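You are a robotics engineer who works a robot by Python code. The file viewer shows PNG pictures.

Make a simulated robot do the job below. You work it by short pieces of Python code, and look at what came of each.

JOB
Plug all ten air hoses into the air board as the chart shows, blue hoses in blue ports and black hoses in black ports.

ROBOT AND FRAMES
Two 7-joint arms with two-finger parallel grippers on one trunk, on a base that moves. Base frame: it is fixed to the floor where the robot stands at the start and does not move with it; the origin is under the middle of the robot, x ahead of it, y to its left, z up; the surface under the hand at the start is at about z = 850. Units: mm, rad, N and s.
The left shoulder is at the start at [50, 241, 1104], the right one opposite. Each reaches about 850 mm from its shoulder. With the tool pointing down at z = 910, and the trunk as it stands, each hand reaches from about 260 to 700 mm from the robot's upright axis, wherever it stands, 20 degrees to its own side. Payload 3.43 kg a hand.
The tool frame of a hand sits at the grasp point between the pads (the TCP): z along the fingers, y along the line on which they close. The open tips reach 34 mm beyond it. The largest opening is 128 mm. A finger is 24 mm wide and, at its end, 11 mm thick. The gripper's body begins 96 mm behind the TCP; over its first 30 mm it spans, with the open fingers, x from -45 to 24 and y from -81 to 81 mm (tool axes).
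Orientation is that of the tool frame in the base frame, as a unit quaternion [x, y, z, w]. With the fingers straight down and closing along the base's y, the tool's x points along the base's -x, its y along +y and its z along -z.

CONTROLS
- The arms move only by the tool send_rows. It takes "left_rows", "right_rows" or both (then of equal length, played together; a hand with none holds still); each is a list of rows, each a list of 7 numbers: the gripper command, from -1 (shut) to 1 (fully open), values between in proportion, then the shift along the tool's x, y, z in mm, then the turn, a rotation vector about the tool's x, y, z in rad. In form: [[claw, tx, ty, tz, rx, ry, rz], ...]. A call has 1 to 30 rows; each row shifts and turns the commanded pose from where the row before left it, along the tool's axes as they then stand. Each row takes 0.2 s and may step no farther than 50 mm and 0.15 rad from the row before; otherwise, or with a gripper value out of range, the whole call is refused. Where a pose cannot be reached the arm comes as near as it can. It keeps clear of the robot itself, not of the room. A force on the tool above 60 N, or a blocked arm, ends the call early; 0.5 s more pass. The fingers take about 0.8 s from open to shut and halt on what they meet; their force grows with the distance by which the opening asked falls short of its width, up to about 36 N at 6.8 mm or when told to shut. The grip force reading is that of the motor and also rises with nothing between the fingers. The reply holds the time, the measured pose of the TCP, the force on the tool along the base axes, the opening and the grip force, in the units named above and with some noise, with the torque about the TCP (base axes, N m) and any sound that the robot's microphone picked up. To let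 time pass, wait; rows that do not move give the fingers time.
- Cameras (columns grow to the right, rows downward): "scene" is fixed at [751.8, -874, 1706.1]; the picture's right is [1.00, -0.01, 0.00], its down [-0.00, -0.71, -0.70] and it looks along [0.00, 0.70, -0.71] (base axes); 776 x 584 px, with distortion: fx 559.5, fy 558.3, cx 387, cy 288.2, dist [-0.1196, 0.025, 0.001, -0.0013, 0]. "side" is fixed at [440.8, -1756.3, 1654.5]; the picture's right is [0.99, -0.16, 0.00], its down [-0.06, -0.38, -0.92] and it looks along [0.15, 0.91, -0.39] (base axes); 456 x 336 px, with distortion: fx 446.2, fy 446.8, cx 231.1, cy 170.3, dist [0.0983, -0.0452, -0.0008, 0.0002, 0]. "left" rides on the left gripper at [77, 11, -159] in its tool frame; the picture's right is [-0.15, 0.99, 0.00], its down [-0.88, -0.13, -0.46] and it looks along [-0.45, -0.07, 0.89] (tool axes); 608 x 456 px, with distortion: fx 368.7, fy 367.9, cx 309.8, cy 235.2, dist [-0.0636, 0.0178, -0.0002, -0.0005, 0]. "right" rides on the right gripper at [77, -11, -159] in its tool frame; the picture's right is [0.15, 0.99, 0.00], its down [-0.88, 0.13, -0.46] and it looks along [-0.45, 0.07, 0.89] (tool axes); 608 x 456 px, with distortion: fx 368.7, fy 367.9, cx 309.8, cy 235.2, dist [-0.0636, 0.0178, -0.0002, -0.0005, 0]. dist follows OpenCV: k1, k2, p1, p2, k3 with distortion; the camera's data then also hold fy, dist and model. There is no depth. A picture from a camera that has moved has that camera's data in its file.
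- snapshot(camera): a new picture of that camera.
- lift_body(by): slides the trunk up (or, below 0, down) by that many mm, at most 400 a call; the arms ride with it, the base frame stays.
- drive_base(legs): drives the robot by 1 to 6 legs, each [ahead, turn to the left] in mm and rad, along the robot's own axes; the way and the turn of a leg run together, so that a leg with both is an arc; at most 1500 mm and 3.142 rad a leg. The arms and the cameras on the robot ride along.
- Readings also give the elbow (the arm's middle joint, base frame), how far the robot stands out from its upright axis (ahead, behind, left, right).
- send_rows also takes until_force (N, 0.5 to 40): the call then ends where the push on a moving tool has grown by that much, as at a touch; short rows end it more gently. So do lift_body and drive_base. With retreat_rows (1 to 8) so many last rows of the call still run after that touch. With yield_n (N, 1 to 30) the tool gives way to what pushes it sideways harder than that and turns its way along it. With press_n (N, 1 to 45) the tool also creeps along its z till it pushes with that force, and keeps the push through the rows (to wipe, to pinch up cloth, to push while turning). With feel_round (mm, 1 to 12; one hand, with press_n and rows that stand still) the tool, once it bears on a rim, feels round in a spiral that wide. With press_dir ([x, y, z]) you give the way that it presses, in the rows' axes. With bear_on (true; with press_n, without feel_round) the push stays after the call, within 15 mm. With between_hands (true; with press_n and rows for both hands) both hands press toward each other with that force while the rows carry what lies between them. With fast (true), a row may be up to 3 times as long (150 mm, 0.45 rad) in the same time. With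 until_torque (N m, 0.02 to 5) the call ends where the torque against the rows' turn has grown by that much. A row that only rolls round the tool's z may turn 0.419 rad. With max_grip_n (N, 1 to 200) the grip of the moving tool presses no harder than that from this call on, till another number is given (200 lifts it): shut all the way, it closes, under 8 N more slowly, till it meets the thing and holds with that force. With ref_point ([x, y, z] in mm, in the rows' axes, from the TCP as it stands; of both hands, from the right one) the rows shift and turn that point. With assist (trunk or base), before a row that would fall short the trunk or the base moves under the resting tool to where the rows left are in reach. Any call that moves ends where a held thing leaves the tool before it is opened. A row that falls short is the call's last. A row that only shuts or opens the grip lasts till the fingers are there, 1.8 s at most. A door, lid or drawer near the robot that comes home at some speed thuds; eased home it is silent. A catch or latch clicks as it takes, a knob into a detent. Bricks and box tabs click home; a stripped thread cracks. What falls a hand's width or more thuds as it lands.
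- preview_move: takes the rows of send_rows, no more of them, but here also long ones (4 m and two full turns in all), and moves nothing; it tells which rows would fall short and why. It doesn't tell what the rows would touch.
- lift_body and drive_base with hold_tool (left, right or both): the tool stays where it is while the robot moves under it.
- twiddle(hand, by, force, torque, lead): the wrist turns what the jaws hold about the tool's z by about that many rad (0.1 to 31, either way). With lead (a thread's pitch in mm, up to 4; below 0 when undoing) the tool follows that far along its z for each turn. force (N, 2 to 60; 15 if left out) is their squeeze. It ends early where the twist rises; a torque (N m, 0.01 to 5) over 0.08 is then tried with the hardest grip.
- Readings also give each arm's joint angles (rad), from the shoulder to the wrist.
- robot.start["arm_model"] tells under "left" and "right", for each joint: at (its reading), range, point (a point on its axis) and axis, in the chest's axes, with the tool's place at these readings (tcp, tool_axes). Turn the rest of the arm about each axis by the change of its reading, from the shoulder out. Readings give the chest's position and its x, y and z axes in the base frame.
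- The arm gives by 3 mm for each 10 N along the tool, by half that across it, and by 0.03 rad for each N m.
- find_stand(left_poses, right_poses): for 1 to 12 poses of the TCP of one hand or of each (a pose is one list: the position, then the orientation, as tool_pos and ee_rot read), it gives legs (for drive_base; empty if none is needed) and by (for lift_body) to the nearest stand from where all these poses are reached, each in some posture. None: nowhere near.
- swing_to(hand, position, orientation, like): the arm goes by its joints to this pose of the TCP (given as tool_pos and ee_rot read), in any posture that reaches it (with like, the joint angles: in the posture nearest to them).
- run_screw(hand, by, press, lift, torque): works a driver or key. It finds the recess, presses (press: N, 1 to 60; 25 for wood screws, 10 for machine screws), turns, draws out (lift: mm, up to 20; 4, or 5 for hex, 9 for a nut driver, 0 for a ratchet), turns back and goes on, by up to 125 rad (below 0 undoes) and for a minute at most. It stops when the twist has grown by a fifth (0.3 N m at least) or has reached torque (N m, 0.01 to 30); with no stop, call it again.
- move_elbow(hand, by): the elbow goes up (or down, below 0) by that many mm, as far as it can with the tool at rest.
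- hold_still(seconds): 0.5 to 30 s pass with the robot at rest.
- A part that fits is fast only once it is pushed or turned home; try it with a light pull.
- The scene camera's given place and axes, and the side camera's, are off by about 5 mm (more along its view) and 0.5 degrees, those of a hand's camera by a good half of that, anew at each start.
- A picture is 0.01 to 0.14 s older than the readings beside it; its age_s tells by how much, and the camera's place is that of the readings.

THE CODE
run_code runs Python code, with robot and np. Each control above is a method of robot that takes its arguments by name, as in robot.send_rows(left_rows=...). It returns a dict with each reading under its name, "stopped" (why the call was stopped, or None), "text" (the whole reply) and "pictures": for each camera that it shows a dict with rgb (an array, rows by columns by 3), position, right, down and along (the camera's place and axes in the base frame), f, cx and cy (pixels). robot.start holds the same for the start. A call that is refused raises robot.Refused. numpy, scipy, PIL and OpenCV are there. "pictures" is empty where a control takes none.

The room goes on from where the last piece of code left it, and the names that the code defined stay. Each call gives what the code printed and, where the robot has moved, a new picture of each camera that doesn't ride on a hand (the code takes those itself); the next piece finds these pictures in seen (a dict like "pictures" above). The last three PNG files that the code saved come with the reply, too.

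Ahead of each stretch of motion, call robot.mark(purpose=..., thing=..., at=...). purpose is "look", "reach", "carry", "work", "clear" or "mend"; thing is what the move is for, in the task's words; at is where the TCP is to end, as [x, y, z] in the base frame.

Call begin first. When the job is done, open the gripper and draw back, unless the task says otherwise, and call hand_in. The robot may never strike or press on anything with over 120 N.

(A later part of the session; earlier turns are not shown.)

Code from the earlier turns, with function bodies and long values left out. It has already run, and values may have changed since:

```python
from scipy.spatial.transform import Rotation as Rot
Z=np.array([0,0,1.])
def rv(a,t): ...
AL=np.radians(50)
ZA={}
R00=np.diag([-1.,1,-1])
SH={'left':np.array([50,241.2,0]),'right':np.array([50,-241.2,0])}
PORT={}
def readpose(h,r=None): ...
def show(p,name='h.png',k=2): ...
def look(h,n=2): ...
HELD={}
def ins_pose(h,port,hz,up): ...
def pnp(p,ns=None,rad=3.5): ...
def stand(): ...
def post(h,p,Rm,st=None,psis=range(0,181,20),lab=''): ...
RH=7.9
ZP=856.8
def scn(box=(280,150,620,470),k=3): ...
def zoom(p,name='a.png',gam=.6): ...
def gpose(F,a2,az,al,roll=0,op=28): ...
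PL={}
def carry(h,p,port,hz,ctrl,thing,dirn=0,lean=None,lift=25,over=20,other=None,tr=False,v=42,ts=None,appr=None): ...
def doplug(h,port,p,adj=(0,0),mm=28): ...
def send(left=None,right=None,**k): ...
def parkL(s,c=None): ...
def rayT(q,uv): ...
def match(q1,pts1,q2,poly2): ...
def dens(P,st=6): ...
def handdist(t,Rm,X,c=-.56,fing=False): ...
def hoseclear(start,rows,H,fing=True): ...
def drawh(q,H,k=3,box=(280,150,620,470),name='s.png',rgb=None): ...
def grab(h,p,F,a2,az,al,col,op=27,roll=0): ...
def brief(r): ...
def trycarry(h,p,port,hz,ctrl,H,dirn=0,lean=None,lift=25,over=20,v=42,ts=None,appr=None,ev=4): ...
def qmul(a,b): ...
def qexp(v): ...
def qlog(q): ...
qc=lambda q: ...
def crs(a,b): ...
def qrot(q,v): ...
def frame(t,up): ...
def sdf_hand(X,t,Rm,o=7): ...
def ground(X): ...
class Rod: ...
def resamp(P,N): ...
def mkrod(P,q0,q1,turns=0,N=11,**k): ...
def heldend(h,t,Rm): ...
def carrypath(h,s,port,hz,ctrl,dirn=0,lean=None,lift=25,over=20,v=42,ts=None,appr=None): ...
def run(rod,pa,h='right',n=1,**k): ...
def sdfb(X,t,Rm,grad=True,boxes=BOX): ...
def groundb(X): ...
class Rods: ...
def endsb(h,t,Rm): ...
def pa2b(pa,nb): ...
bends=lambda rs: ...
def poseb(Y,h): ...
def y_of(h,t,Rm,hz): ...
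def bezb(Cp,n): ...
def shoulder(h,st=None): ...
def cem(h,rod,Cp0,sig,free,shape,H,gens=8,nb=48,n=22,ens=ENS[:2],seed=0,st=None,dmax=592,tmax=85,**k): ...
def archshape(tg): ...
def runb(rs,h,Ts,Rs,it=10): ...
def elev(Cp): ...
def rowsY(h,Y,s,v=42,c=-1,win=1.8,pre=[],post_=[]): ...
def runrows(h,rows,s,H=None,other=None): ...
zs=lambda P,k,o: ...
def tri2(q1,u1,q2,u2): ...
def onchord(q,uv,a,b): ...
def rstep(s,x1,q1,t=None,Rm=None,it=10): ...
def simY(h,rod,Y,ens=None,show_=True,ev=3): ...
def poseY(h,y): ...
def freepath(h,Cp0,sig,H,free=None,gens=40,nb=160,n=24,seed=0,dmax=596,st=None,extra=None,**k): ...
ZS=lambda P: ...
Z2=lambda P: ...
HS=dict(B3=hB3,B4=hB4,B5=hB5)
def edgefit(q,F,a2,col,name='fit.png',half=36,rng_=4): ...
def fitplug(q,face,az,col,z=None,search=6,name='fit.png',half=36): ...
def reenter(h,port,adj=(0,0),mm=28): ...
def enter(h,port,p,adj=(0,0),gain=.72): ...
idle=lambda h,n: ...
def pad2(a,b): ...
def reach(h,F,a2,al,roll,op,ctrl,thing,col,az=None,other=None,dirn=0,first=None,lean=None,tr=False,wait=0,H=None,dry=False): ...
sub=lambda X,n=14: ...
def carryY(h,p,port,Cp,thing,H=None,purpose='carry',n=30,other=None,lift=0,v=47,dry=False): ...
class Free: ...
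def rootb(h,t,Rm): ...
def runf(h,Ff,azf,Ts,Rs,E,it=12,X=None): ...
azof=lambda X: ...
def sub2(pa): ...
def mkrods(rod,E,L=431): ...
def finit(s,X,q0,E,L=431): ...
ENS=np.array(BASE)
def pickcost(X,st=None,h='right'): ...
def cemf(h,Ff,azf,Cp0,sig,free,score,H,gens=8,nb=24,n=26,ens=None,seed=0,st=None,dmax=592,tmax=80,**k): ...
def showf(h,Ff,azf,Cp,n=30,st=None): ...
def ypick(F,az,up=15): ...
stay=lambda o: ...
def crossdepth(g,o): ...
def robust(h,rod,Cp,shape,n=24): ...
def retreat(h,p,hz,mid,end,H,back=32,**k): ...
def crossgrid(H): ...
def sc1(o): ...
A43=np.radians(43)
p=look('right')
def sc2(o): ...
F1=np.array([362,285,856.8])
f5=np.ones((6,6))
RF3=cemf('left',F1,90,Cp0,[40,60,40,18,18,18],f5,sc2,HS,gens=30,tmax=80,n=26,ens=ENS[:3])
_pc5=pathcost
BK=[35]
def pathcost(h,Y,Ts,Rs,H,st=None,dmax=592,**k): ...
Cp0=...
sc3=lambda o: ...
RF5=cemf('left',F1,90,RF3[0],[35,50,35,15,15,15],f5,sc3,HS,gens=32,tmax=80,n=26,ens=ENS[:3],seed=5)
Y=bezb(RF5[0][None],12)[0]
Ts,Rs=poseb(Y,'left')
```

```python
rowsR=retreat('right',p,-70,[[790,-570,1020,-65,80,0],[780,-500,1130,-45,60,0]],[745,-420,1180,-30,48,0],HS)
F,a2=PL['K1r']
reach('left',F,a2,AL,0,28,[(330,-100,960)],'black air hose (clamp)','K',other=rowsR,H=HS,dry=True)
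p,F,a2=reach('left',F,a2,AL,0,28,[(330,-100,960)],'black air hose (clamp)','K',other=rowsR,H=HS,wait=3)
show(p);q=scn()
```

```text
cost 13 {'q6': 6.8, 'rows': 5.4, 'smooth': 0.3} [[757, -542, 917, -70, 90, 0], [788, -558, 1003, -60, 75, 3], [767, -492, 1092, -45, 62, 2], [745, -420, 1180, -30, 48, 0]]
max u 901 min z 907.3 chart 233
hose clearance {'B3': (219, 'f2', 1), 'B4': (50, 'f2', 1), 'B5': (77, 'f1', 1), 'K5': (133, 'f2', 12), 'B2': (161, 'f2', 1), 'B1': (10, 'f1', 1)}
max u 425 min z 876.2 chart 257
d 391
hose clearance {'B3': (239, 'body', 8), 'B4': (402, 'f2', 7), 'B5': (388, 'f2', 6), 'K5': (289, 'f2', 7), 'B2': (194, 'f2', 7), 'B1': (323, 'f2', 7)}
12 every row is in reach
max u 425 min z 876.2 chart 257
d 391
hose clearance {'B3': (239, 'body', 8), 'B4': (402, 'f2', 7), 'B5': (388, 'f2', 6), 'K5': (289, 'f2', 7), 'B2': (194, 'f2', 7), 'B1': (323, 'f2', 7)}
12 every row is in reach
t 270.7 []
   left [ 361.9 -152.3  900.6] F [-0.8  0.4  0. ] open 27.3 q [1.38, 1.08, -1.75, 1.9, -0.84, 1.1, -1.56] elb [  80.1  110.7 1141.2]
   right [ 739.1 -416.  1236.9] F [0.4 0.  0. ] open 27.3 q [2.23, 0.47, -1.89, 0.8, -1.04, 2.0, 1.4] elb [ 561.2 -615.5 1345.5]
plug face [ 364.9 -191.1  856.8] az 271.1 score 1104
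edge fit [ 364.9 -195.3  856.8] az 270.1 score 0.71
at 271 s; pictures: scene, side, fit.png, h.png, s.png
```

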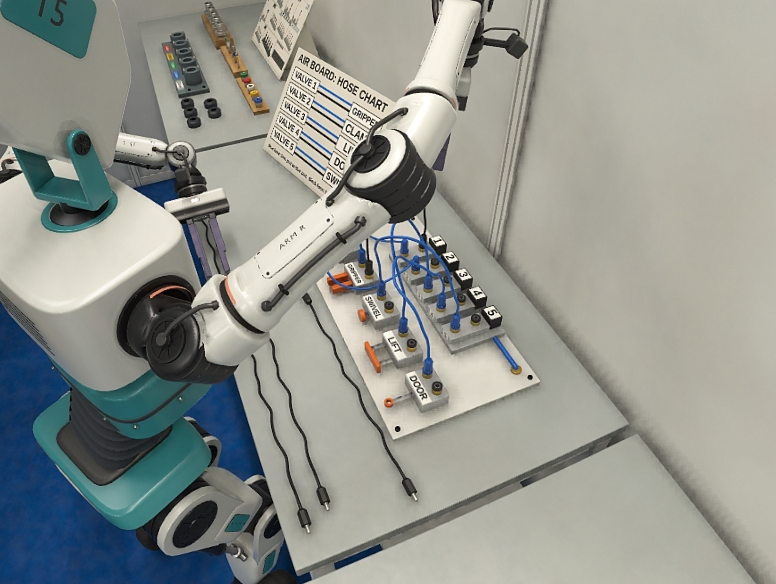

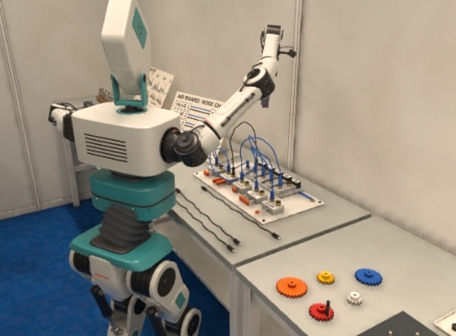

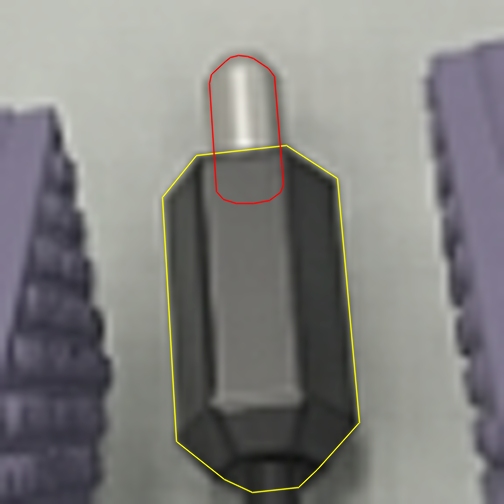

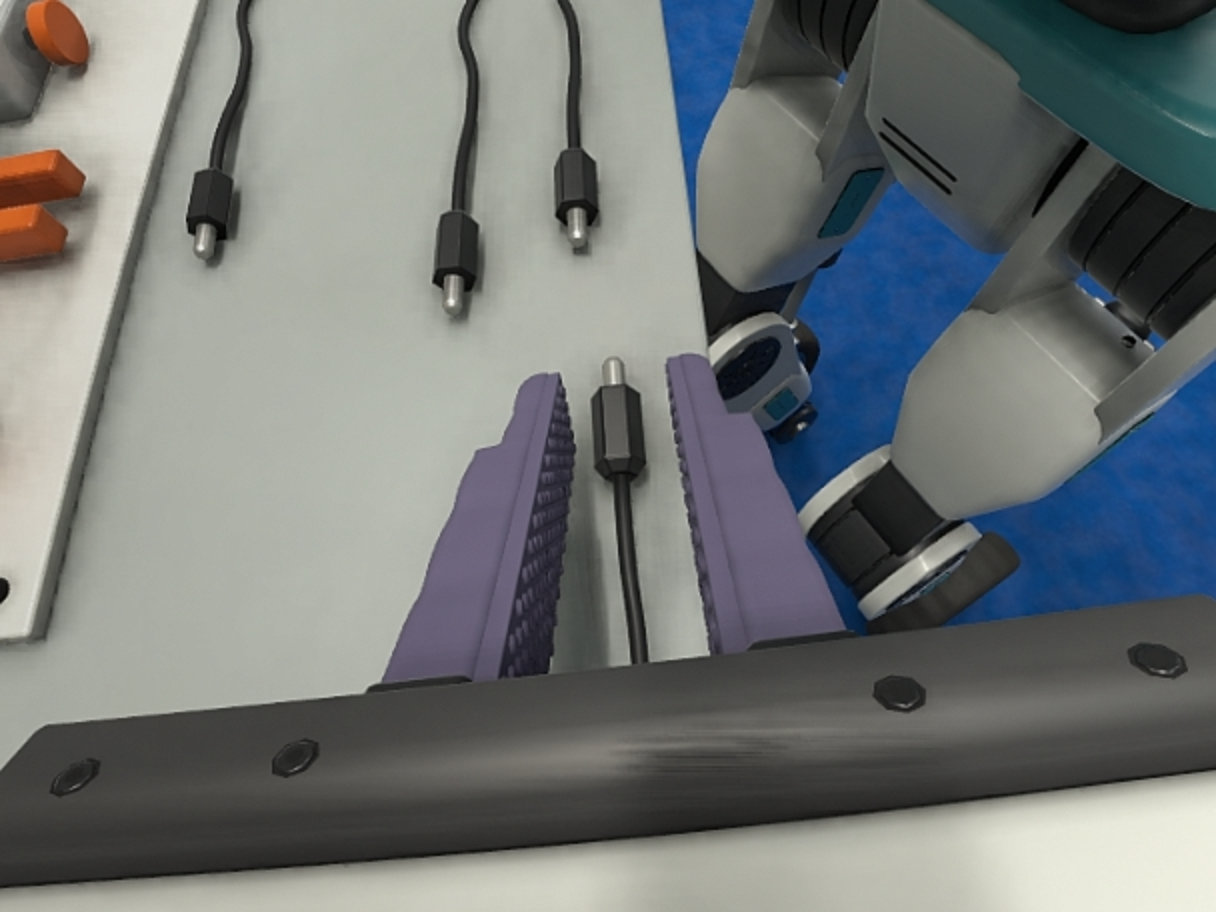

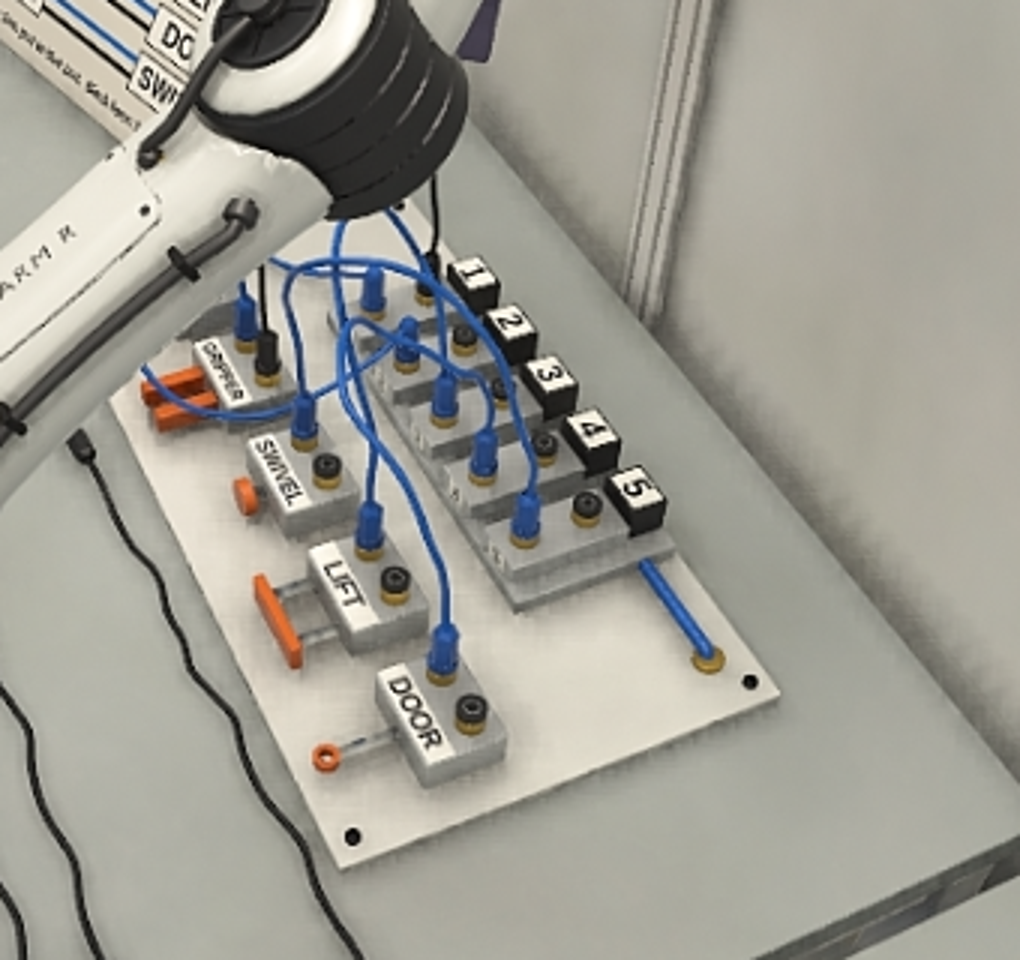

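```python
az=271
p=grab('left',p,F,a2,az,AL,'K',28)
s=p['tool'];y0=y_of('left',s[0]+Z*15,s[1],az);print(y0)
Cp=RF5[0].copy();Cp[0]=y0;Cp[-1,:3]=PORT['clampK']+Z*12
showf('left',F1,90,Cp)
carryY('left',p,'clampK',Cp,'black air hose (clamp)',HS,lift=15,dry=True)
```

```text
max u 425 min z 849.3 chart 246
4 rows: every row is in reach
t 272.4 []
   left [ 367.3 -161.9  881.4] F [0.9 0.3 0.8] open 14.4 q [1.35, 1.04, -1.76, 1.88, -0.87, 1.06, -1.57] elb [  91.1  108.  1135. ]
corner [ 366.9 -180.9  850.9] flat False hgt seen 5.9
held: hgt 6.3 slide -0.4 edge 7.4
[ 367.4 -207.2  872.1  271.3    0.2   -0.1]
loose plug [(388, 47, 130), (392, 57, 134), (398, 77, 132), (411, 77, 127), (411, 54, 122), (407, 51, 122), (402, 72, 129), (409, 80, 130), (406, 79, 128), (392, 38, 135)] pick [5, 14, 28, 14, 0, 0, 14, 28, 20, 9]
hose [[650, -203, 968], [637, -172, 988], [616, -139, 981], [595, -114, 958], [573, -95, 929], [551, -79, 900], [527, -60, 876], [500, -38, 858], [472, -11, 850], [447, 17, 850], [421, 45, 856]]
rows 30
max u 664 min z 857.8 chart 82
hose clearance {'B3': (9, 'f2', 28), 'B4': (101, 'f2', 15), 'B5': (91, 'body', 25), 'K5': (31, 'body', 30), 'B2': (14, 'f1', 30), 'B1': (48, 'f2', 16)}
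30 rows: left hand would fall short: row 22, 23, 24, 25, 26, 27, 28, 29, 30 (row 22: the arm would meet the robot's body; short by 7.0 mm and 0.07 rad; another posture of the arm reaches the last pose; with assist the robot looks for a place from which the rows are in reach)
at 272 s; pictures: scene, side, fit.png
```

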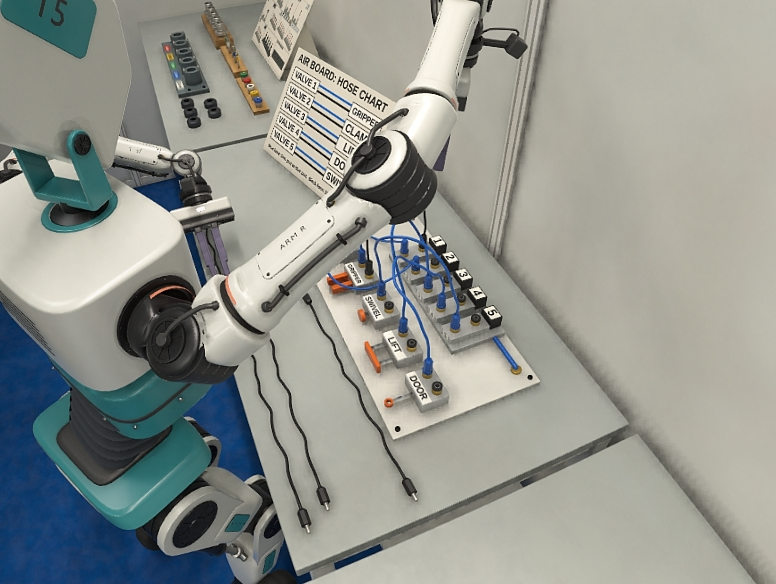

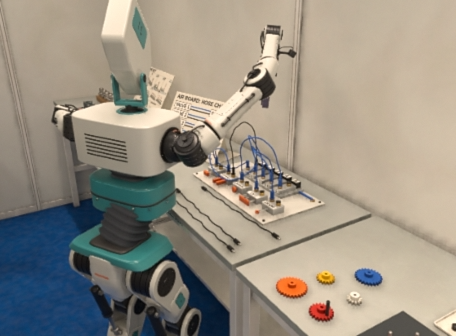

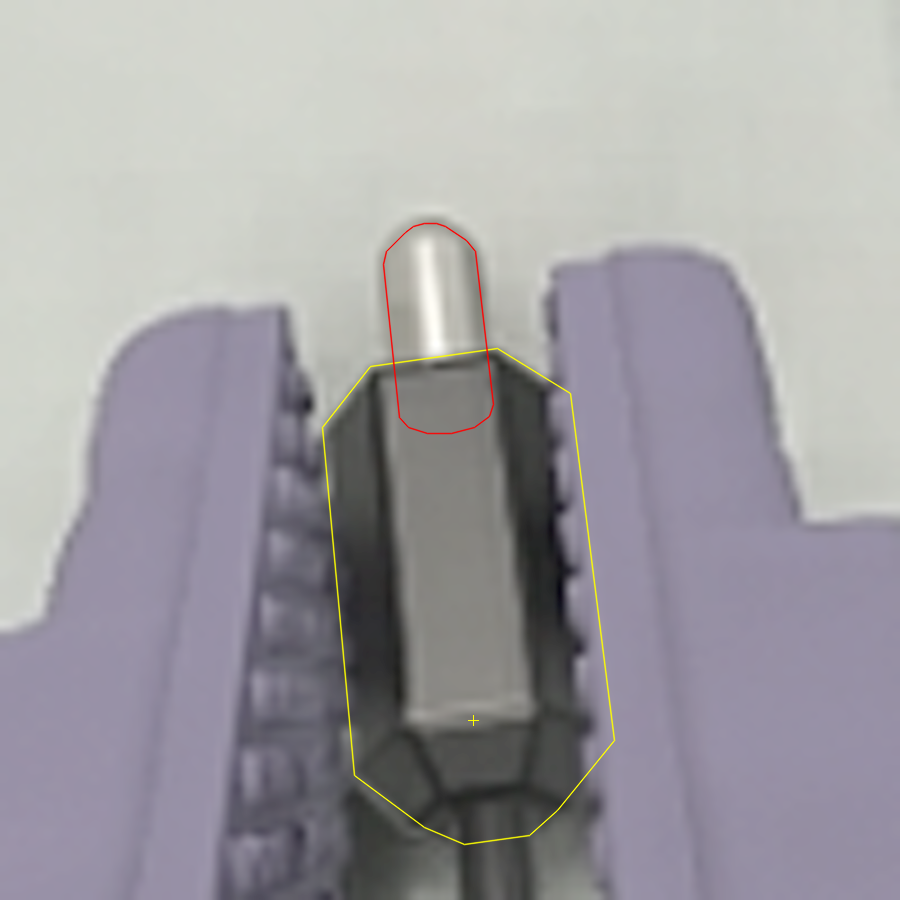

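```python
for hz in (200,210,220):
    post('left',*ins_pose('left','clampK',hz,9),lab=str(hz))
Cd=[y0,[420,-260,960,265,10,0],[560,-260,1060,235,70,0],[630,-220,1020,215,88,0],Cp[-1]]
carryY('left',p,'clampK',Cd,'x',HS,lift=15,dry=True)
Y=bezb(Cp[None],12)[0];Ts,Rs=poseb(Y,'left');st=stand()
for y,t,R_ in list(zip(Y,Ts,Rs))[5:]:
    W=t-236*R_[:,2];print(np.round(y).astype(int),'wrist rel',np.round((W-[st[0],st[1],st[3]])@rv(Z,st[2])));post('left',t,R_,psis=(60,80,100,120,140))
```

```text
200 left d 426
   psi 0 m 0.02 [0.52, -0.38, -0.58, 1.73, 2.81, 1.72, -2.78] elb [ 265.6 -235.3  937.4]
   psi 60 m 0.20 [1.12, 0.11, -1.22, 1.73, -2.67, 1.66, -1.98] elb [ 308.9  -50.4 1046.4]
   psi 80 m 0.42 [1.38, 0.16, -1.49, 1.73, -2.44, 1.52, -1.76] elb [ 319.9  -25.9 1117.6]
   psi 100 m 0.55 [1.64, 0.15, -1.77, 1.73, -2.25, 1.32, -1.57] elb [ 326.8  -27.2 1193.3]
   psi 120 m 0.47 [1.89, 0.06, -2.02, 1.73, -2.08, 1.1, -1.41] elb [ 328.7  -53.9 1264.5]
   psi 140 m 0.31 [2.11, -0.08, -2.26, 1.73, -1.93, 0.85, -1.27] elb [ 325.4 -103.  1322.5]
   psi 160 m 0.11 [2.3, -0.26, -2.46, 1.73, -1.8, 0.6, -1.15] elb [ 317.2 -168.4 1360.3]
210 left d 445
   psi 60 m 0.15 [1.14, 0.02, -1.25, 1.64, -2.72, 1.77, -1.83] elb [ 324.6  -74.3 1051.1]
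   psi 80 m 0.38 [1.38, 0.07, -1.5, 1.64, -2.45, 1.63, -1.61] elb [ 336.3  -51.5 1119.2]
   psi 100 m 0.45 [1.63, 0.05, -1.76, 1.64, -2.22, 1.44, -1.43] elb [ 342.5  -53.  1191.8]
   psi 120 m 0.37 [1.87, -0.03, -2.0, 1.64, -2.02, 1.22, -1.29] elb [ 342.6  -78.6 1259.9]
   psi 140 m 0.24 [2.09, -0.16, -2.23, 1.64, -1.83, 0.98, -1.19] elb [ 336.6 -125.3 1315.5]
   psi 160 m 0.07 [2.28, -0.33, -2.43, 1.64, -1.64, 0.73, -1.13] elb [ 325.1 -187.4 1351.7]
220 left d 468
   psi 60 m 0.12 [1.16, -0.08, -1.26, 1.53, -2.75, 1.85, -1.69] elb [ 338.7  -99.9 1057.6]
   psi 80 m 0.28 [1.39, -0.03, -1.51, 1.53, -2.45, 1.73, -1.48] elb [ 350.3  -79.  1121.5]
   psi 100 m 0.35 [1.63, -0.05, -1.75, 1.53, -2.19, 1.55, -1.31] elb [ 355.8  -80.5 1189.6]
   psi 120 m 0.28 [1.85, -0.12, -1.99, 1.53, -1.96, 1.33, -1.19] elb [ 354.5 -104.4 1253.5]
   psi 140 m 0.16 [2.06, -0.24, -2.21, 1.53, -1.73, 1.1, -1.12] elb [ 346.7 -147.8 1305.6]
   psi 160 m 0.00 [2.25, -0.4, -2.41, 1.53, -1.49, 0.85, -1.11] elb [ 333.3 -205.5 1339.6]
rows 18
max u 664 min z 857.8 chart 82
hose clearance {'B3': (2, 'f2', 16), 'B4': (147, 'body', 16), 'B5': (98, 'body', 16), 'K5': (31, 'body', 18), 'B2': (14, 'f1', 18), 'B1': (68, 'body', 18)}
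18 rows: every row is in reach
[ 554 -413 1008  257   15   84] wrist rel [ 320.  101. -145.]
 left d 337
   psi 60 m 0.41 [0.77, 0.55, -1.24, 2.1, -2.26, 0.28, -1.48] elb [168.8  23.3 984.3]
   psi 80 m 0.10 [1.12, 0.6, -1.62, 2.1, 2.77, 0.17, -0.03] elb [ 203.7   54.6 1059.3]
   psi 100 m 0.41 [1.47, 0.53, -1.99, 2.1, 2.1, 0.39, 0.83] elb [ 241.7   55.7 1139.2]
   psi 120 m 0.28 [1.75, 0.37, -2.29, 2.1, 2.02, 0.67, 1.12] elb [ 278.3   26.5 1214.3]
   psi 140 m 0.04 [1.95, 0.14, -2.52, 2.1, 2.05, 0.94, 1.31] elb [ 309.1  -29.6 1275.5]
[ 575 -409 1018  248   31   84] wrist rel [ 302.   84. -127.]
 left d 323
   psi 60 m 0.03 [0.82, 0.51, -1.29, 2.16, -2.84, 0.43, -0.9] elb [186.6  18.8 989.2]
   psi 100 m 0.35 [1.51, 0.47, -1.98, 2.16, 2.51, 0.56, 0.49] elb [ 256.8   46.2 1149.9]
   psi 120 m 0.31 [1.79, 0.31, -2.26, 2.16, 2.36, 0.76, 0.87] elb [ 288.5   13.8 1227.7]
   psi 140 m 0.09 [2.0, 0.09, -2.48, 2.16, 2.33, 0.99, 1.16] elb [ 312.8  -45.4 1291.1]
[ 589 -389 1023  243   49   75] wrist rel [272.  63. -80.]
 left d 296
   psi 140 m 0.02 [2.14, 0.06, -2.36, 2.26, 2.85, 0.98, 0.93] elb [ 303.4  -66.  1329.8]
[ 599 -356 1019  240   66   62] wrist rel [250.  20. -24.]
 left d 299
   psi 60 m 0.00 [1.06, 0.21, -1.28, 2.25, -2.86, 1.47, -0.71] elb [ 284.4  -29.7 1030.1]
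   psi 80 m 0.10 [1.37, 0.26, -1.51, 2.25, -2.77, 1.36, -0.41] elb [ 301.2   -2.  1116.7]
   psi 100 m 0.16 [1.69, 0.24, -1.75, 2.25, -2.71, 1.24, -0.1] elb [ 308.3   -4.4 1208.9]
   psi 120 m 0.17 [1.99, 0.15, -1.97, 2.25, -2.69, 1.1, 0.21] elb [ 304.8  -36.6 1295.5]
   psi 140 m 0.14 [2.27, 0.0, -2.16, 2.25, -2.72, 0.96, 0.55] elb [ 291.   -94.8 1366.2]
[ 606 -316 1006  239   81   44] wrist rel [255. -39.   9.]
 left d 347
   psi 60 m 0.06 [1.15, -0.01, -1.25, 2.06, -2.8, 1.87, -0.84] elb [ 329.2  -80.2 1054.7]
   psi 80 m 0.27 [1.44, 0.06, -1.45, 2.06, -2.56, 1.74, -0.56] elb [ 339.7  -52.1 1136.8]
   psi 100 m 0.45 [1.73, 0.06, -1.65, 2.06, -2.37, 1.55, -0.33] elb [ 337.7  -51.2 1224.1]
   psi 120 m 0.41 [2.02, 0.01, -1.85, 2.06, -2.22, 1.32, -0.12] elb [ 323.3  -77.4 1306.1]
   psi 140 m 0.30 [2.3, -0.1, -2.03, 2.06, -2.12, 1.07, 0.06] elb [ 298.2 -127.7 1372.9]
[ 615 -274  982  237   91   27] wrist rel [285. -85.   6.]
 left d 402
   psi 80 m 0.10 [1.44, -0.05, -1.46, 1.84, -2.5, 1.9, -0.81] elb [ 355.   -83.7 1138.6]
   psi 100 m 0.30 [1.72, -0.05, -1.66, 1.84, -2.24, 1.71, -0.6] elb [ 354.   -83.2 1218.5]
   psi 120 m 0.30 [1.98, -0.1, -1.86, 1.84, -2.03, 1.47, -0.45] elb [ 341.5 -107.5 1293.7]
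   psi 140 m 0.20 [2.24, -0.2, -2.04, 1.84, -1.85, 1.21, -0.35] elb [ 318.9 -153.7 1354.9]
[ 629 -238  950  229   94   11] wrist rel [326. -92. -18.]
 left d 433
   psi 60 m 0.01 [1.16, -0.1, -1.27, 1.7, -2.82, 2.0, -1.39] elb [ 341.4 -106.1 1058.8]
   psi 80 m 0.13 [1.41, -0.05, -1.49, 1.7, -2.5, 1.87, -1.14] elb [ 353.4  -83.3 1129.1]
   psi 100 m 0.32 [1.67, -0.06, -1.71, 1.7, -2.23, 1.69, -0.95] elb [ 356.3  -84.4 1203.9]
   psi 120 m 0.28 [1.92, -0.12, -1.93, 1.7, -2.0, 1.46, -0.81] elb [ 349.7 -109.3 1274.1]
   psi 140 m 0.16 [2.16, -0.24, -2.12, 1.7, -1.8, 1.21, -0.72] elb [ 334.4 -155.  1331.4]
[ 653 -214  914  210   90    0] wrist rel [377. -58. -36.]
 left d 445
   psi 60 m 0.15 [1.14, 0.01, -1.24, 1.64, -2.71, 1.77, -1.83] elb [ 325.3  -74.4 1052.5]
   psi 80 m 0.37 [1.39, 0.07, -1.5, 1.64, -2.45, 1.63, -1.61] elb [ 336.5  -51.4 1120.7]
   psi 100 m 0.45 [1.64, 0.05, -1.75, 1.64, -2.22, 1.45, -1.43] elb [ 342.3  -52.8 1193.3]
   psi 120 m 0.38 [1.88, -0.02, -2.0, 1.64, -2.02, 1.23, -1.29] elb [ 342.   -78.3 1261.6]
   psi 140 m 0.25 [2.09, -0.15, -2.22, 1.64, -1.83, 0.98, -1.19] elb [ 335.5 -124.9 1317.2]
at 272 s; pictures: scene, side
```

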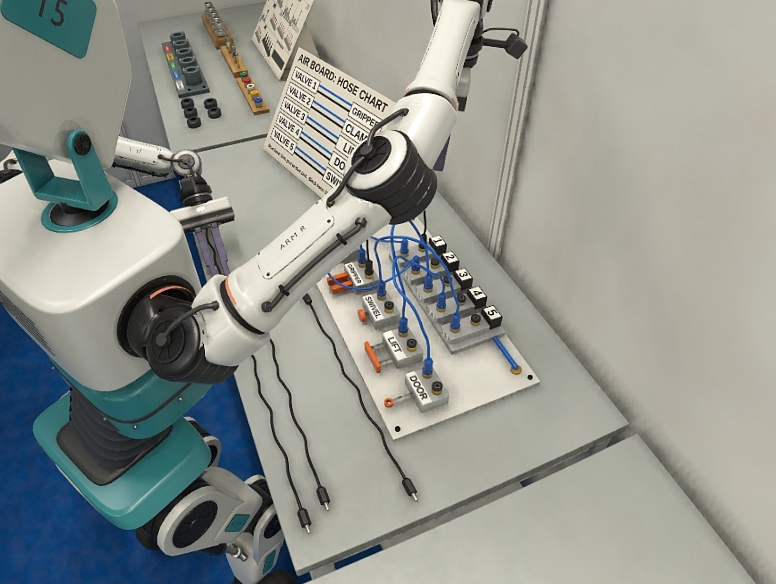

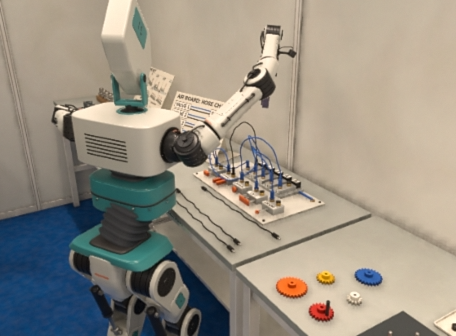

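```python
def jq(h,Ts,Rs,st,psi):
    A=ZA[h];Rb=rv(Z,st[2]);sh=Ts.shape[:-1];P=((Ts-[st[0],st[1],st[3]])@Rb).reshape(-1,3);Rm=(Rb.T@Rs).reshape(-1,3,3)
    W=P-236*Rm[:,:,2]-SH[h];d=np.linalg.norm(W,axis=1);l1=np.hypot(310,20);l2=np.hypot(300,20)
    q4=np.arccos(np.clip((d*d-l1*l1-l2*l2)/(2*l1*l2),-1,1))+np.arctan2(20,310)+np.arctan2(20,300);R4=Rot.from_rotvec(q4[:,None]*A[3]).as_matrix()
    e0=np.array([20,0,-310.]);w0=e0+R4@np.array([-20,0,-300.])
    def fr(w,e):
        w=w/np.linalg.norm(w,axis=1)[:,None];n=e-w*(w*e).sum(1)[:,None];n/=np.linalg.norm(n,axis=1)[:,None]+1e-9;return np.stack([w,n,np.cross(w,n)],-1)
    F0=fr(w0,e0);Fd=fr(W,-Z);ps=np.radians(psi)*(1 if h=='left' else -1);e=Fd[:,:,1]*np.cos(ps)+Fd[:,:,2]*np.sin(ps)
    R3=fr(W,e)@F0.transpose(0,2,1);a=Rot.from_matrix(R3).as_euler('YXZ');b=Rot.from_matrix((R3@R4).transpose(0,2,1)@Rm@R00.T).as_euler('ZYZ')
    if A[5,1]<0:b=np.c_[b[:,0]+np.pi,-b[:,1],b[:,2]+np.pi]
    q=np.c_[a[:,0]*A[0,1],a[:,1]*A[1,0],a[:,2]*A[2,2],q4,b[:,0]*A[4,2],b[:,1]*A[5,1],b[:,2]*A[6,2]];q=(q+np.pi)%(2*np.pi)-np.pi
    return q.reshape(sh+(7,)),((SH[h]+R3@e0)@Rb.T+[st[0],st[1],st[3]]).reshape(sh+(3,))
print(np.round(jq('left',Ts,Rs,stand(),100)[0],2));t,R_=readpose('right');print(np.round(jq('right',t[None],R_[None],stand(),100)[0],2))
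```

```text
[[ 1.4  1.  -1.8  1.9 -0.8  1.1 -1.6]
 [ 1.5  1.1 -1.9  2.2 -0.8  0.5 -1.6]
 [ 1.5  1.  -2.   2.3 -1.2  0.1 -1.5]
 [ 1.5  0.8 -2.   2.2  2.3  0.1  0.9]
 [ 1.5  0.6 -2.   2.1  2.   0.3  1. ]
 [ 1.5  0.5 -2.   2.1  2.1  0.4  0.8]
 [ 1.5  0.5 -2.   2.2  2.5  0.6  0.5]
 [ 1.6  0.4 -1.9  2.3  3.1  0.8  0.1]
 [ 1.7  0.2 -1.8  2.2 -2.7  1.2 -0.1]
 [ 1.7  0.1 -1.6  2.1 -2.4  1.6 -0.3]
 [ 1.7 -0.1 -1.7  1.8 -2.2  1.7 -0.6]
 [ 1.7 -0.1 -1.7  1.7 -2.2  1.7 -0.9]
 [ 1.6  0.1 -1.8  1.6 -2.2  1.4 -1.4]]
[[ 2.2  0.5 -1.8  0.8 -1.1  2.   1.4]]
at 272 s; pictures: none, as the robot has not moved
```

```python
_pc6=pathcost;JW=[1.]
def pathcost(h,Y,Ts,Rs,H,st=None,dmax=592,**k):
    c=_pc6(h,Y,Ts,Rs,H,st,dmax,**k);st=st or stand();rl=lambda x:np.maximum(x,0)
    Wr=(Ts-236*Rs[...,2]-[st[0],st[1],st[3]])@rv(Z,st[2]);lat=Wr[...,1]*(1 if h=='left' else -1)
    c['chest']=rl(np.where(lat<150,np.minimum(300,220+(150-lat)*.6),0)-Wr[...,0]).max(1)*1.5
    if JW[0]:
        q,_=jq(h,Ts[:,::2],Rs[:,::2],st,105);q5=np.where(q[...,4]>1.2,q[...,4]-2*np.pi,q[...,4])
        c['q5']=(rl(-2.6-q5).max(1)*60+rl(.25-q[...,5]).max(1)*100)*JW[0]
    return c
Cp0=np.array([y0,[450,-400,960,265,0,15],[620,-520,980,235,20,50],[660,-420,1100,215,75,50],[610,-245,1000,225,95,10],Cp[-1]])
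RF6=cemf('left',F1,90,Cp0,[45,60,40,22,20,25],f5,sc3,HS,gens=40,tmax=85,n=26,ens=ENS[:3],seed=7)
```

```text
gens 40 cost 94 {'rows': 15.6, 'free': 78.6}
[[367, -207, 872, 271, 0, 0], [439, -417, 1008, 243, -23, 57], [649, -411, 986, 244, 53, 64], [726, -391, 1111, 224, 54, 104], [560, -236, 955, 282, 96, 0], [653, -214, 914, 210, 90, 0]]
loose plug [(395, 59, 136), (402, 68, 139), (407, 87, 136), (415, 91, 133), (419, 67, 136), (412, 66, 131), (410, 84, 132), (415, 91, 137), (412, 90, 133), (403, 50, 143)] pick [22, 56, 79, 77, 40, 13, 46, 129, 68, 45]
hose [[653, -201, 968], [643, -167, 986], [628, -132, 979], [609, -105, 957], [589, -83, 930], [566, -63, 903], [542, -43, 881], [515, -20, 862], [487, 5, 852], [458, 31, 851], [430, 57, 855]]
at 272 s; pictures: none, as the robot has not moved
```

```python
st=stand();st38=(st[0],st[1],np.radians(38),st[3])
def pick2(X,st):
    az=azof(X);az=np.where(az<-90,az+360,az);return pickcost(X,st)-np.maximum(np.abs(az-105)-20,0)*.7+np.maximum(az-135,0)*1.+np.maximum(385-X[:,-1,0],0)*1.
sc4=lambda o:pick2(o[:,-1],st38)*1.2+pick2(o[:,-1],st)*.15
BK[0]=45
RF7=cemf('left',F1,90,RF6[0],[45,60,40,22,20,25],f5,sc4,HS,gens=40,tmax=80,n=26,ens=ENS[:3],seed=8)
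for F_,a_ in (((400,79),138),((415,91),137),((390,50),145)):
  for az_ in (a_,a_-8):
    gp,gR=gpose(np.r_[F_,ZP],a_,az_,A43);post('right',gp,gR,st38,psis=(60,90,120),lab=str((F_,a_,az_)))
```

```text
gens 40 cost 22 {'rows': 15.6, 'free': 6.2}
[[367, -207, 872, 271, 0, 0], [391, -341, 1018, 246, -34, 77], [667, -438, 981, 240, 100, 1], [718, -293, 1071, 220, 38, 99], [561, -247, 952, 315, 111, 9], [653, -214, 914, 210, 90, 0]]
loose plug [(393, 76, 129), (403, 83, 132), (409, 92, 133), (415, 99, 131), (424, 77, 125), (410, 84, 125), (412, 93, 127), (419, 96, 136), (412, 99, 131), (404, 65, 135)] pick [20, 39, 75, 84, 11, 16, 36, 131, 72, 25]
hose [[652, -199, 967], [639, -166, 982], [619, -132, 974], [598, -106, 954], [578, -84, 929], [557, -64, 904], [534, -42, 882], [509, -18, 864], [484, 9, 853], [457, 38, 851], [429, 67, 855]]
((400, 79), 138, 138) right d 597
   psi 60 m 0.13 [1.22, -0.27, -1.21, 0.56, -1.46, 1.13, -1.14] elb [ 489.2 -344.2 1082.4]
   psi 90 m 0.15 [1.37, -0.25, -1.68, 0.56, -0.93, 0.99, -1.2] elb [ 499.8 -341.2 1114.5]
   psi 120 m 0.11 [1.51, -0.3, -2.14, 0.56, -0.34, 0.9, -1.34] elb [ 494.  -331.9 1146.7]
((400, 79), 138, 130) right d 576
   psi 60 m 0.24 [1.17, -0.16, -1.23, 0.82, -1.6, 1.02, -0.84] elb [ 509.9 -366.6 1064.1]
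   psi 90 m 0.26 [1.38, -0.14, -1.68, 0.82, -1.08, 0.82, -0.91] elb [ 526.6 -361.3 1114.5]
   psi 120 m 0.19 [1.57, -0.21, -2.13, 0.82, -0.43, 0.68, -1.13] elb [ 517.3 -346.4 1164.9]
((415, 91), 137, 137) right d 610
   psi 60 m 0.00 [1.29, -0.4, -1.18, 0.24, -1.39, 1.15, -1.31] elb [ 458.3 -320.  1106.1]
   psi 90 m 0.01 [1.36, -0.39, -1.68, 0.24, -0.85, 1.09, -1.34] elb [ 461.1 -319.3 1114.6]
((415, 91), 137, 129) right d 589
   psi 60 m 0.18 [1.2, -0.22, -1.22, 0.68, -1.55, 1.03, -0.92] elb [ 499.5 -354.3 1074.3]
   psi 90 m 0.20 [1.37, -0.2, -1.68, 0.68, -1.02, 0.86, -0.98] elb [ 512.8 -350.4 1114.5]
   psi 120 m 0.15 [1.54, -0.25, -2.14, 0.68, -0.4, 0.74, -1.17] elb [ 505.5 -338.6 1154.7]
((390, 50), 145, 145) right d 589
   psi 60 m 0.20 [1.2, -0.2, -1.21, 0.67, -1.44, 1.2, -1.19] elb [ 503.5 -357.  1074.5]
   psi 90 m 0.22 [1.37, -0.18, -1.67, 0.67, -0.92, 1.04, -1.27] elb [ 516.8 -353.4 1114.5]
   psi 120 m 0.16 [1.54, -0.24, -2.14, 0.67, -0.33, 0.94, -1.44] elb [ 509.8 -341.6 1154.5]
((390, 50), 145, 137) right d 566
   psi 60 m 0.29 [1.15, -0.11, -1.23, 0.9, -1.55, 1.1, -0.94] elb [ 521.8 -379.6 1058.2]
   psi 90 m 0.32 [1.38, -0.08, -1.68, 0.9, -1.04, 0.88, -1.01] elb [ 540.6 -373.8 1114.4]
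   psi 120 m 0.25 [1.59, -0.15, -2.13, 0.9, -0.4, 0.72, -1.25] elb [ 530.7 -356.8 1170.7]
at 272 s; pictures: none, as the robot has not moved
```

```python
Cp=RF7[0].copy();print(np.round(bezb(Cp[None],10)[0]).astype(int))
carryY('left',p,'clampK',Cp,'black air hose (clamp)',HS,lift=15,dry=True)
```

```text
[[ 367 -207  872  271    0    0]
 [ 400 -269  930  260   -4   26]
 [ 458 -314  965  252    9   37]
 [ 521 -339  987  247   27   41]
 [ 576 -345 1000  245   44   44]
 [ 614 -334 1005  247   58   45]
 [ 632 -311 1001  251   69   43]
 [ 634 -284  988  256   79   36]
 [ 628 -256  966  257   87   24]
 [ 628 -233  939  245   93   10]
 [ 653 -214  914  210   90    0]]
rows 27
max u 664 min z 857.0 chart 82
hose clearance {'B3': (8, 'f2', 25), 'B4': (70, 'cam', 19), 'B5': (57, 'body', 20), 'K5': (17, 'f2', 16), 'B2': (14, 'f1', 27), 'B1': (28, 'body', 21)}
27 rows: every row is in reach
at 272 s; pictures: scene, side
```

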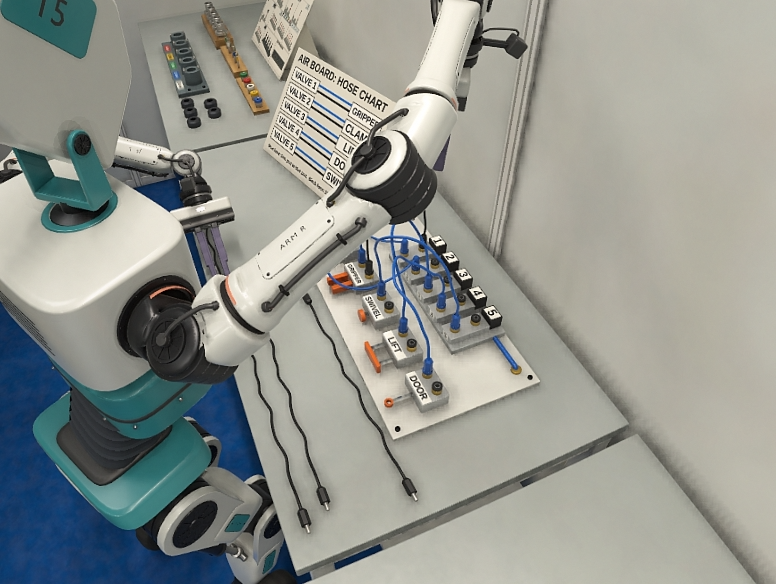

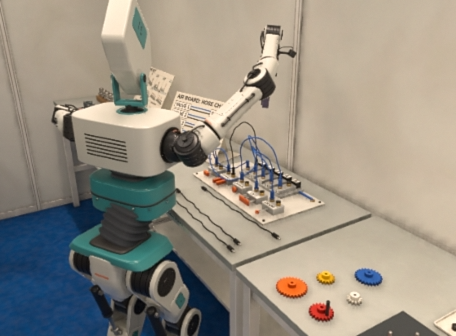

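```python
p=carryY('left',p,'clampK',Cp,'black air hose (clamp)',HS,lift=15)
q=scn(box=(170,130,560,450),k=3)
```

```text
rows 27
max u 664 min z 857.0 chart 82
hose clearance {'B3': (8, 'f2', 25), 'B4': (70, 'cam', 19), 'B5': (57, 'body', 20), 'K5': (17, 'f2', 16), 'B2': (14, 'f1', 27), 'B1': (28, 'body', 21)}
27 rows: every row is in reach
t 278.3 []
   left [ 632.3 -228.4  957. ] F [-0.6 -0.1 -0.2] open 12.5 q [1.93, -0.05, -2.06, 1.65, -1.98, 1.17, -1.25] elb [ 342.8  -85.7 1276.8]
pnp [-0.3  0.4 -0.2  0.1  0.1  0. ] [('clampK', 0.0)]
port seen-model [ 0. -0.  0.] score 37 tip-port(model) [-0.3 -1.7 10.2] axis [   0.5   -0.  -100. ]
at 278 s; pictures: scene, side, h.png, s.png
```

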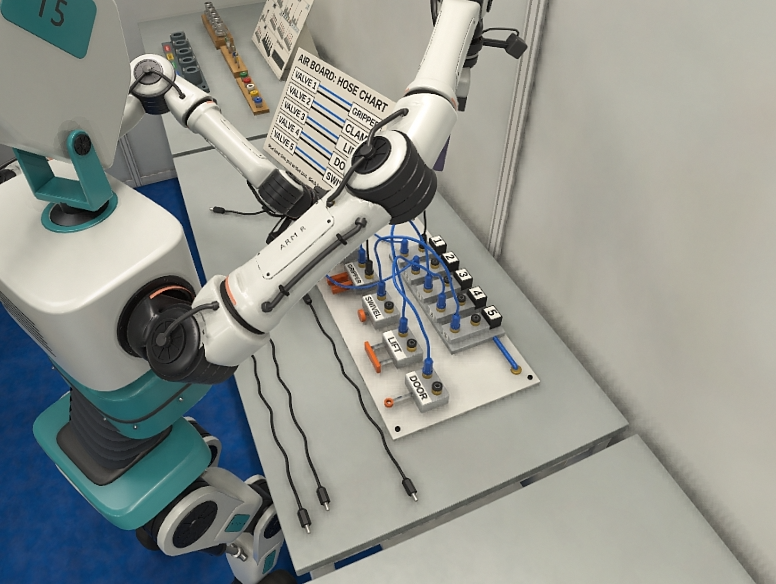

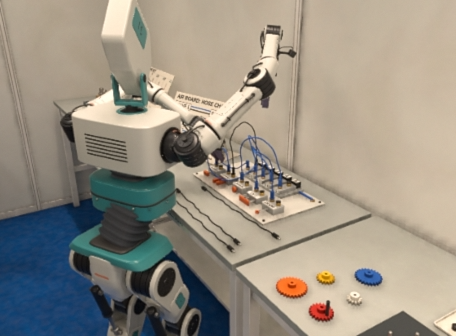

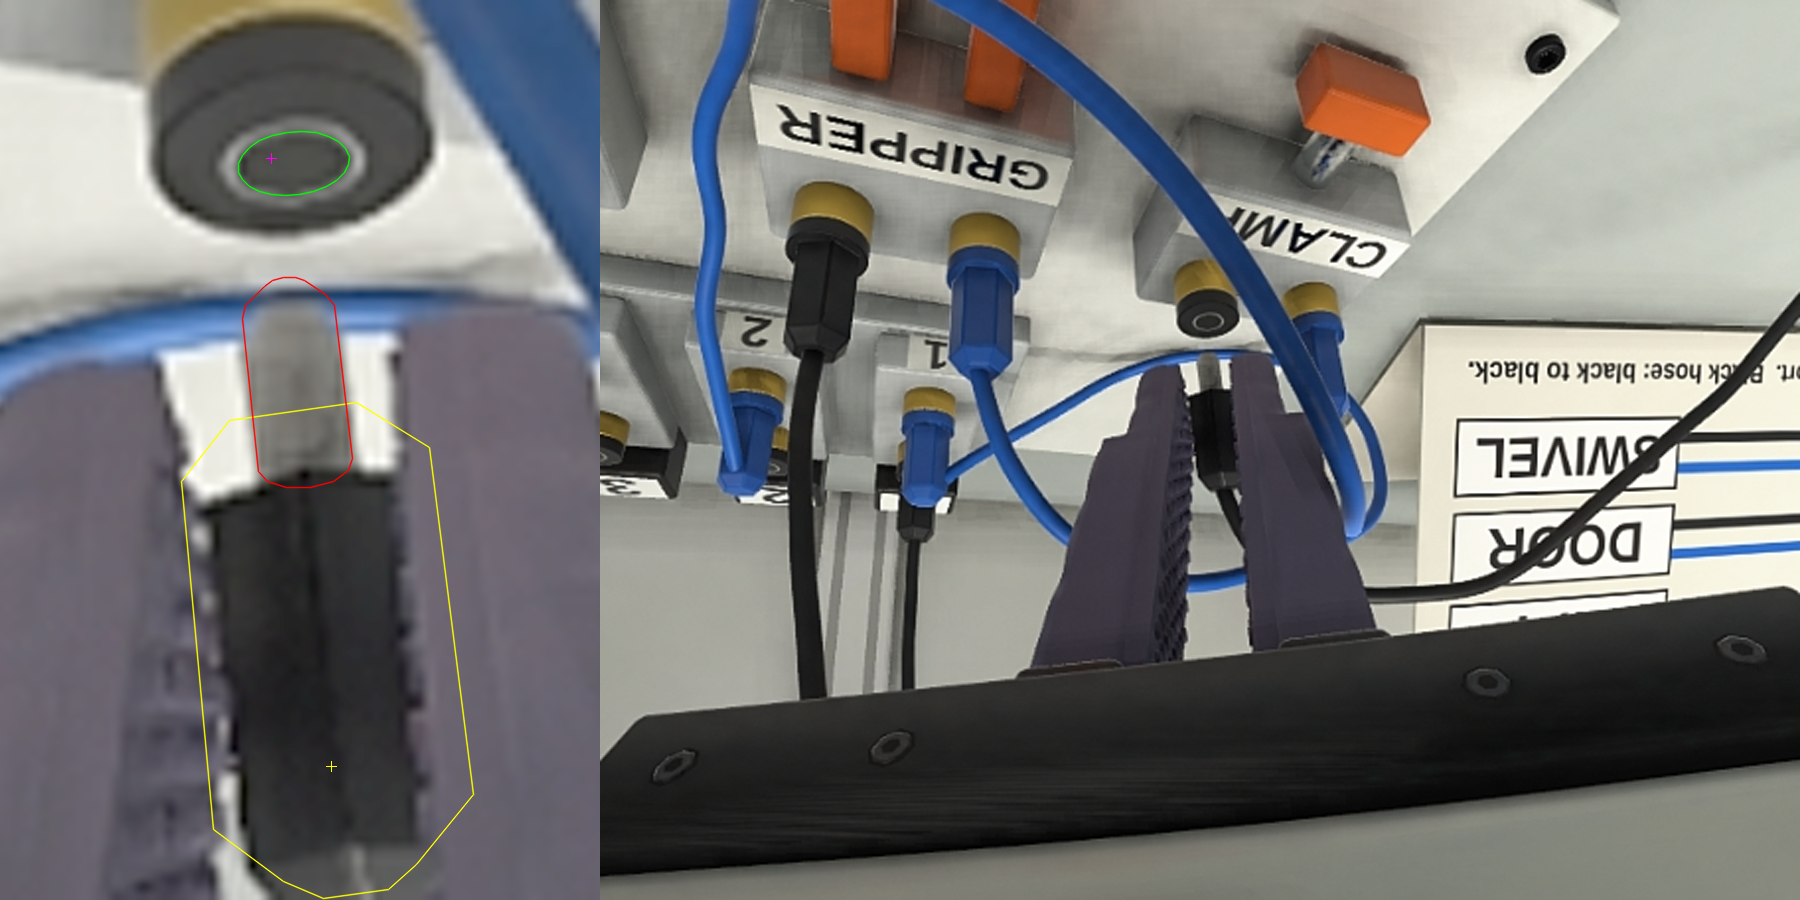

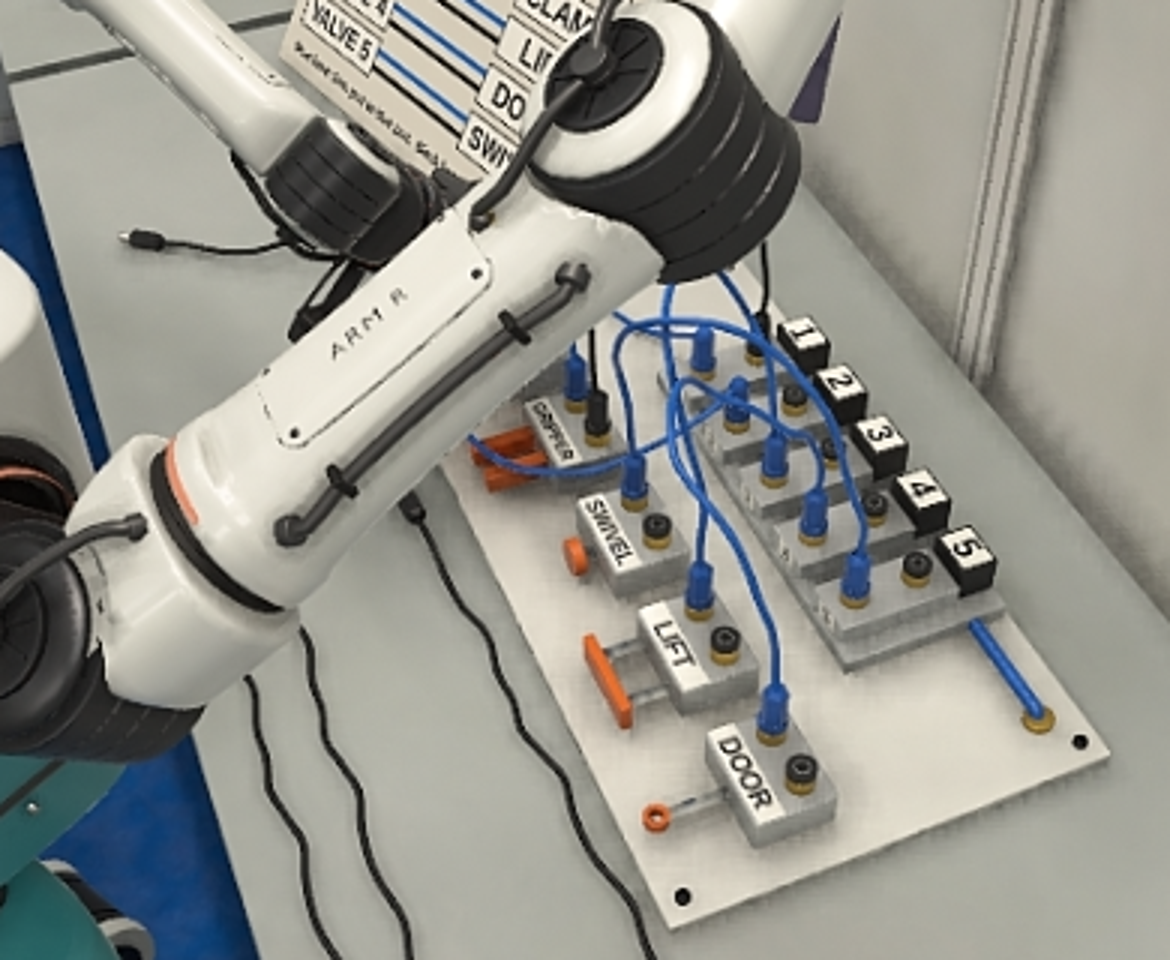

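```python
p=pnp(look('left',8));zoom(p,'a.png',0.55);print(RH,HELD['left'])
```

```text
pnp [-0.3  0.4 -0.2  0.1  0.1  0. ] [('clampK', 0.0)]
7.9 (array([ 1.3,  0.1, 40.1]), array([0.6, 0. , 0.8]), np.float64(0.8726646259971648))
at 278 s; pictures: a.png
```

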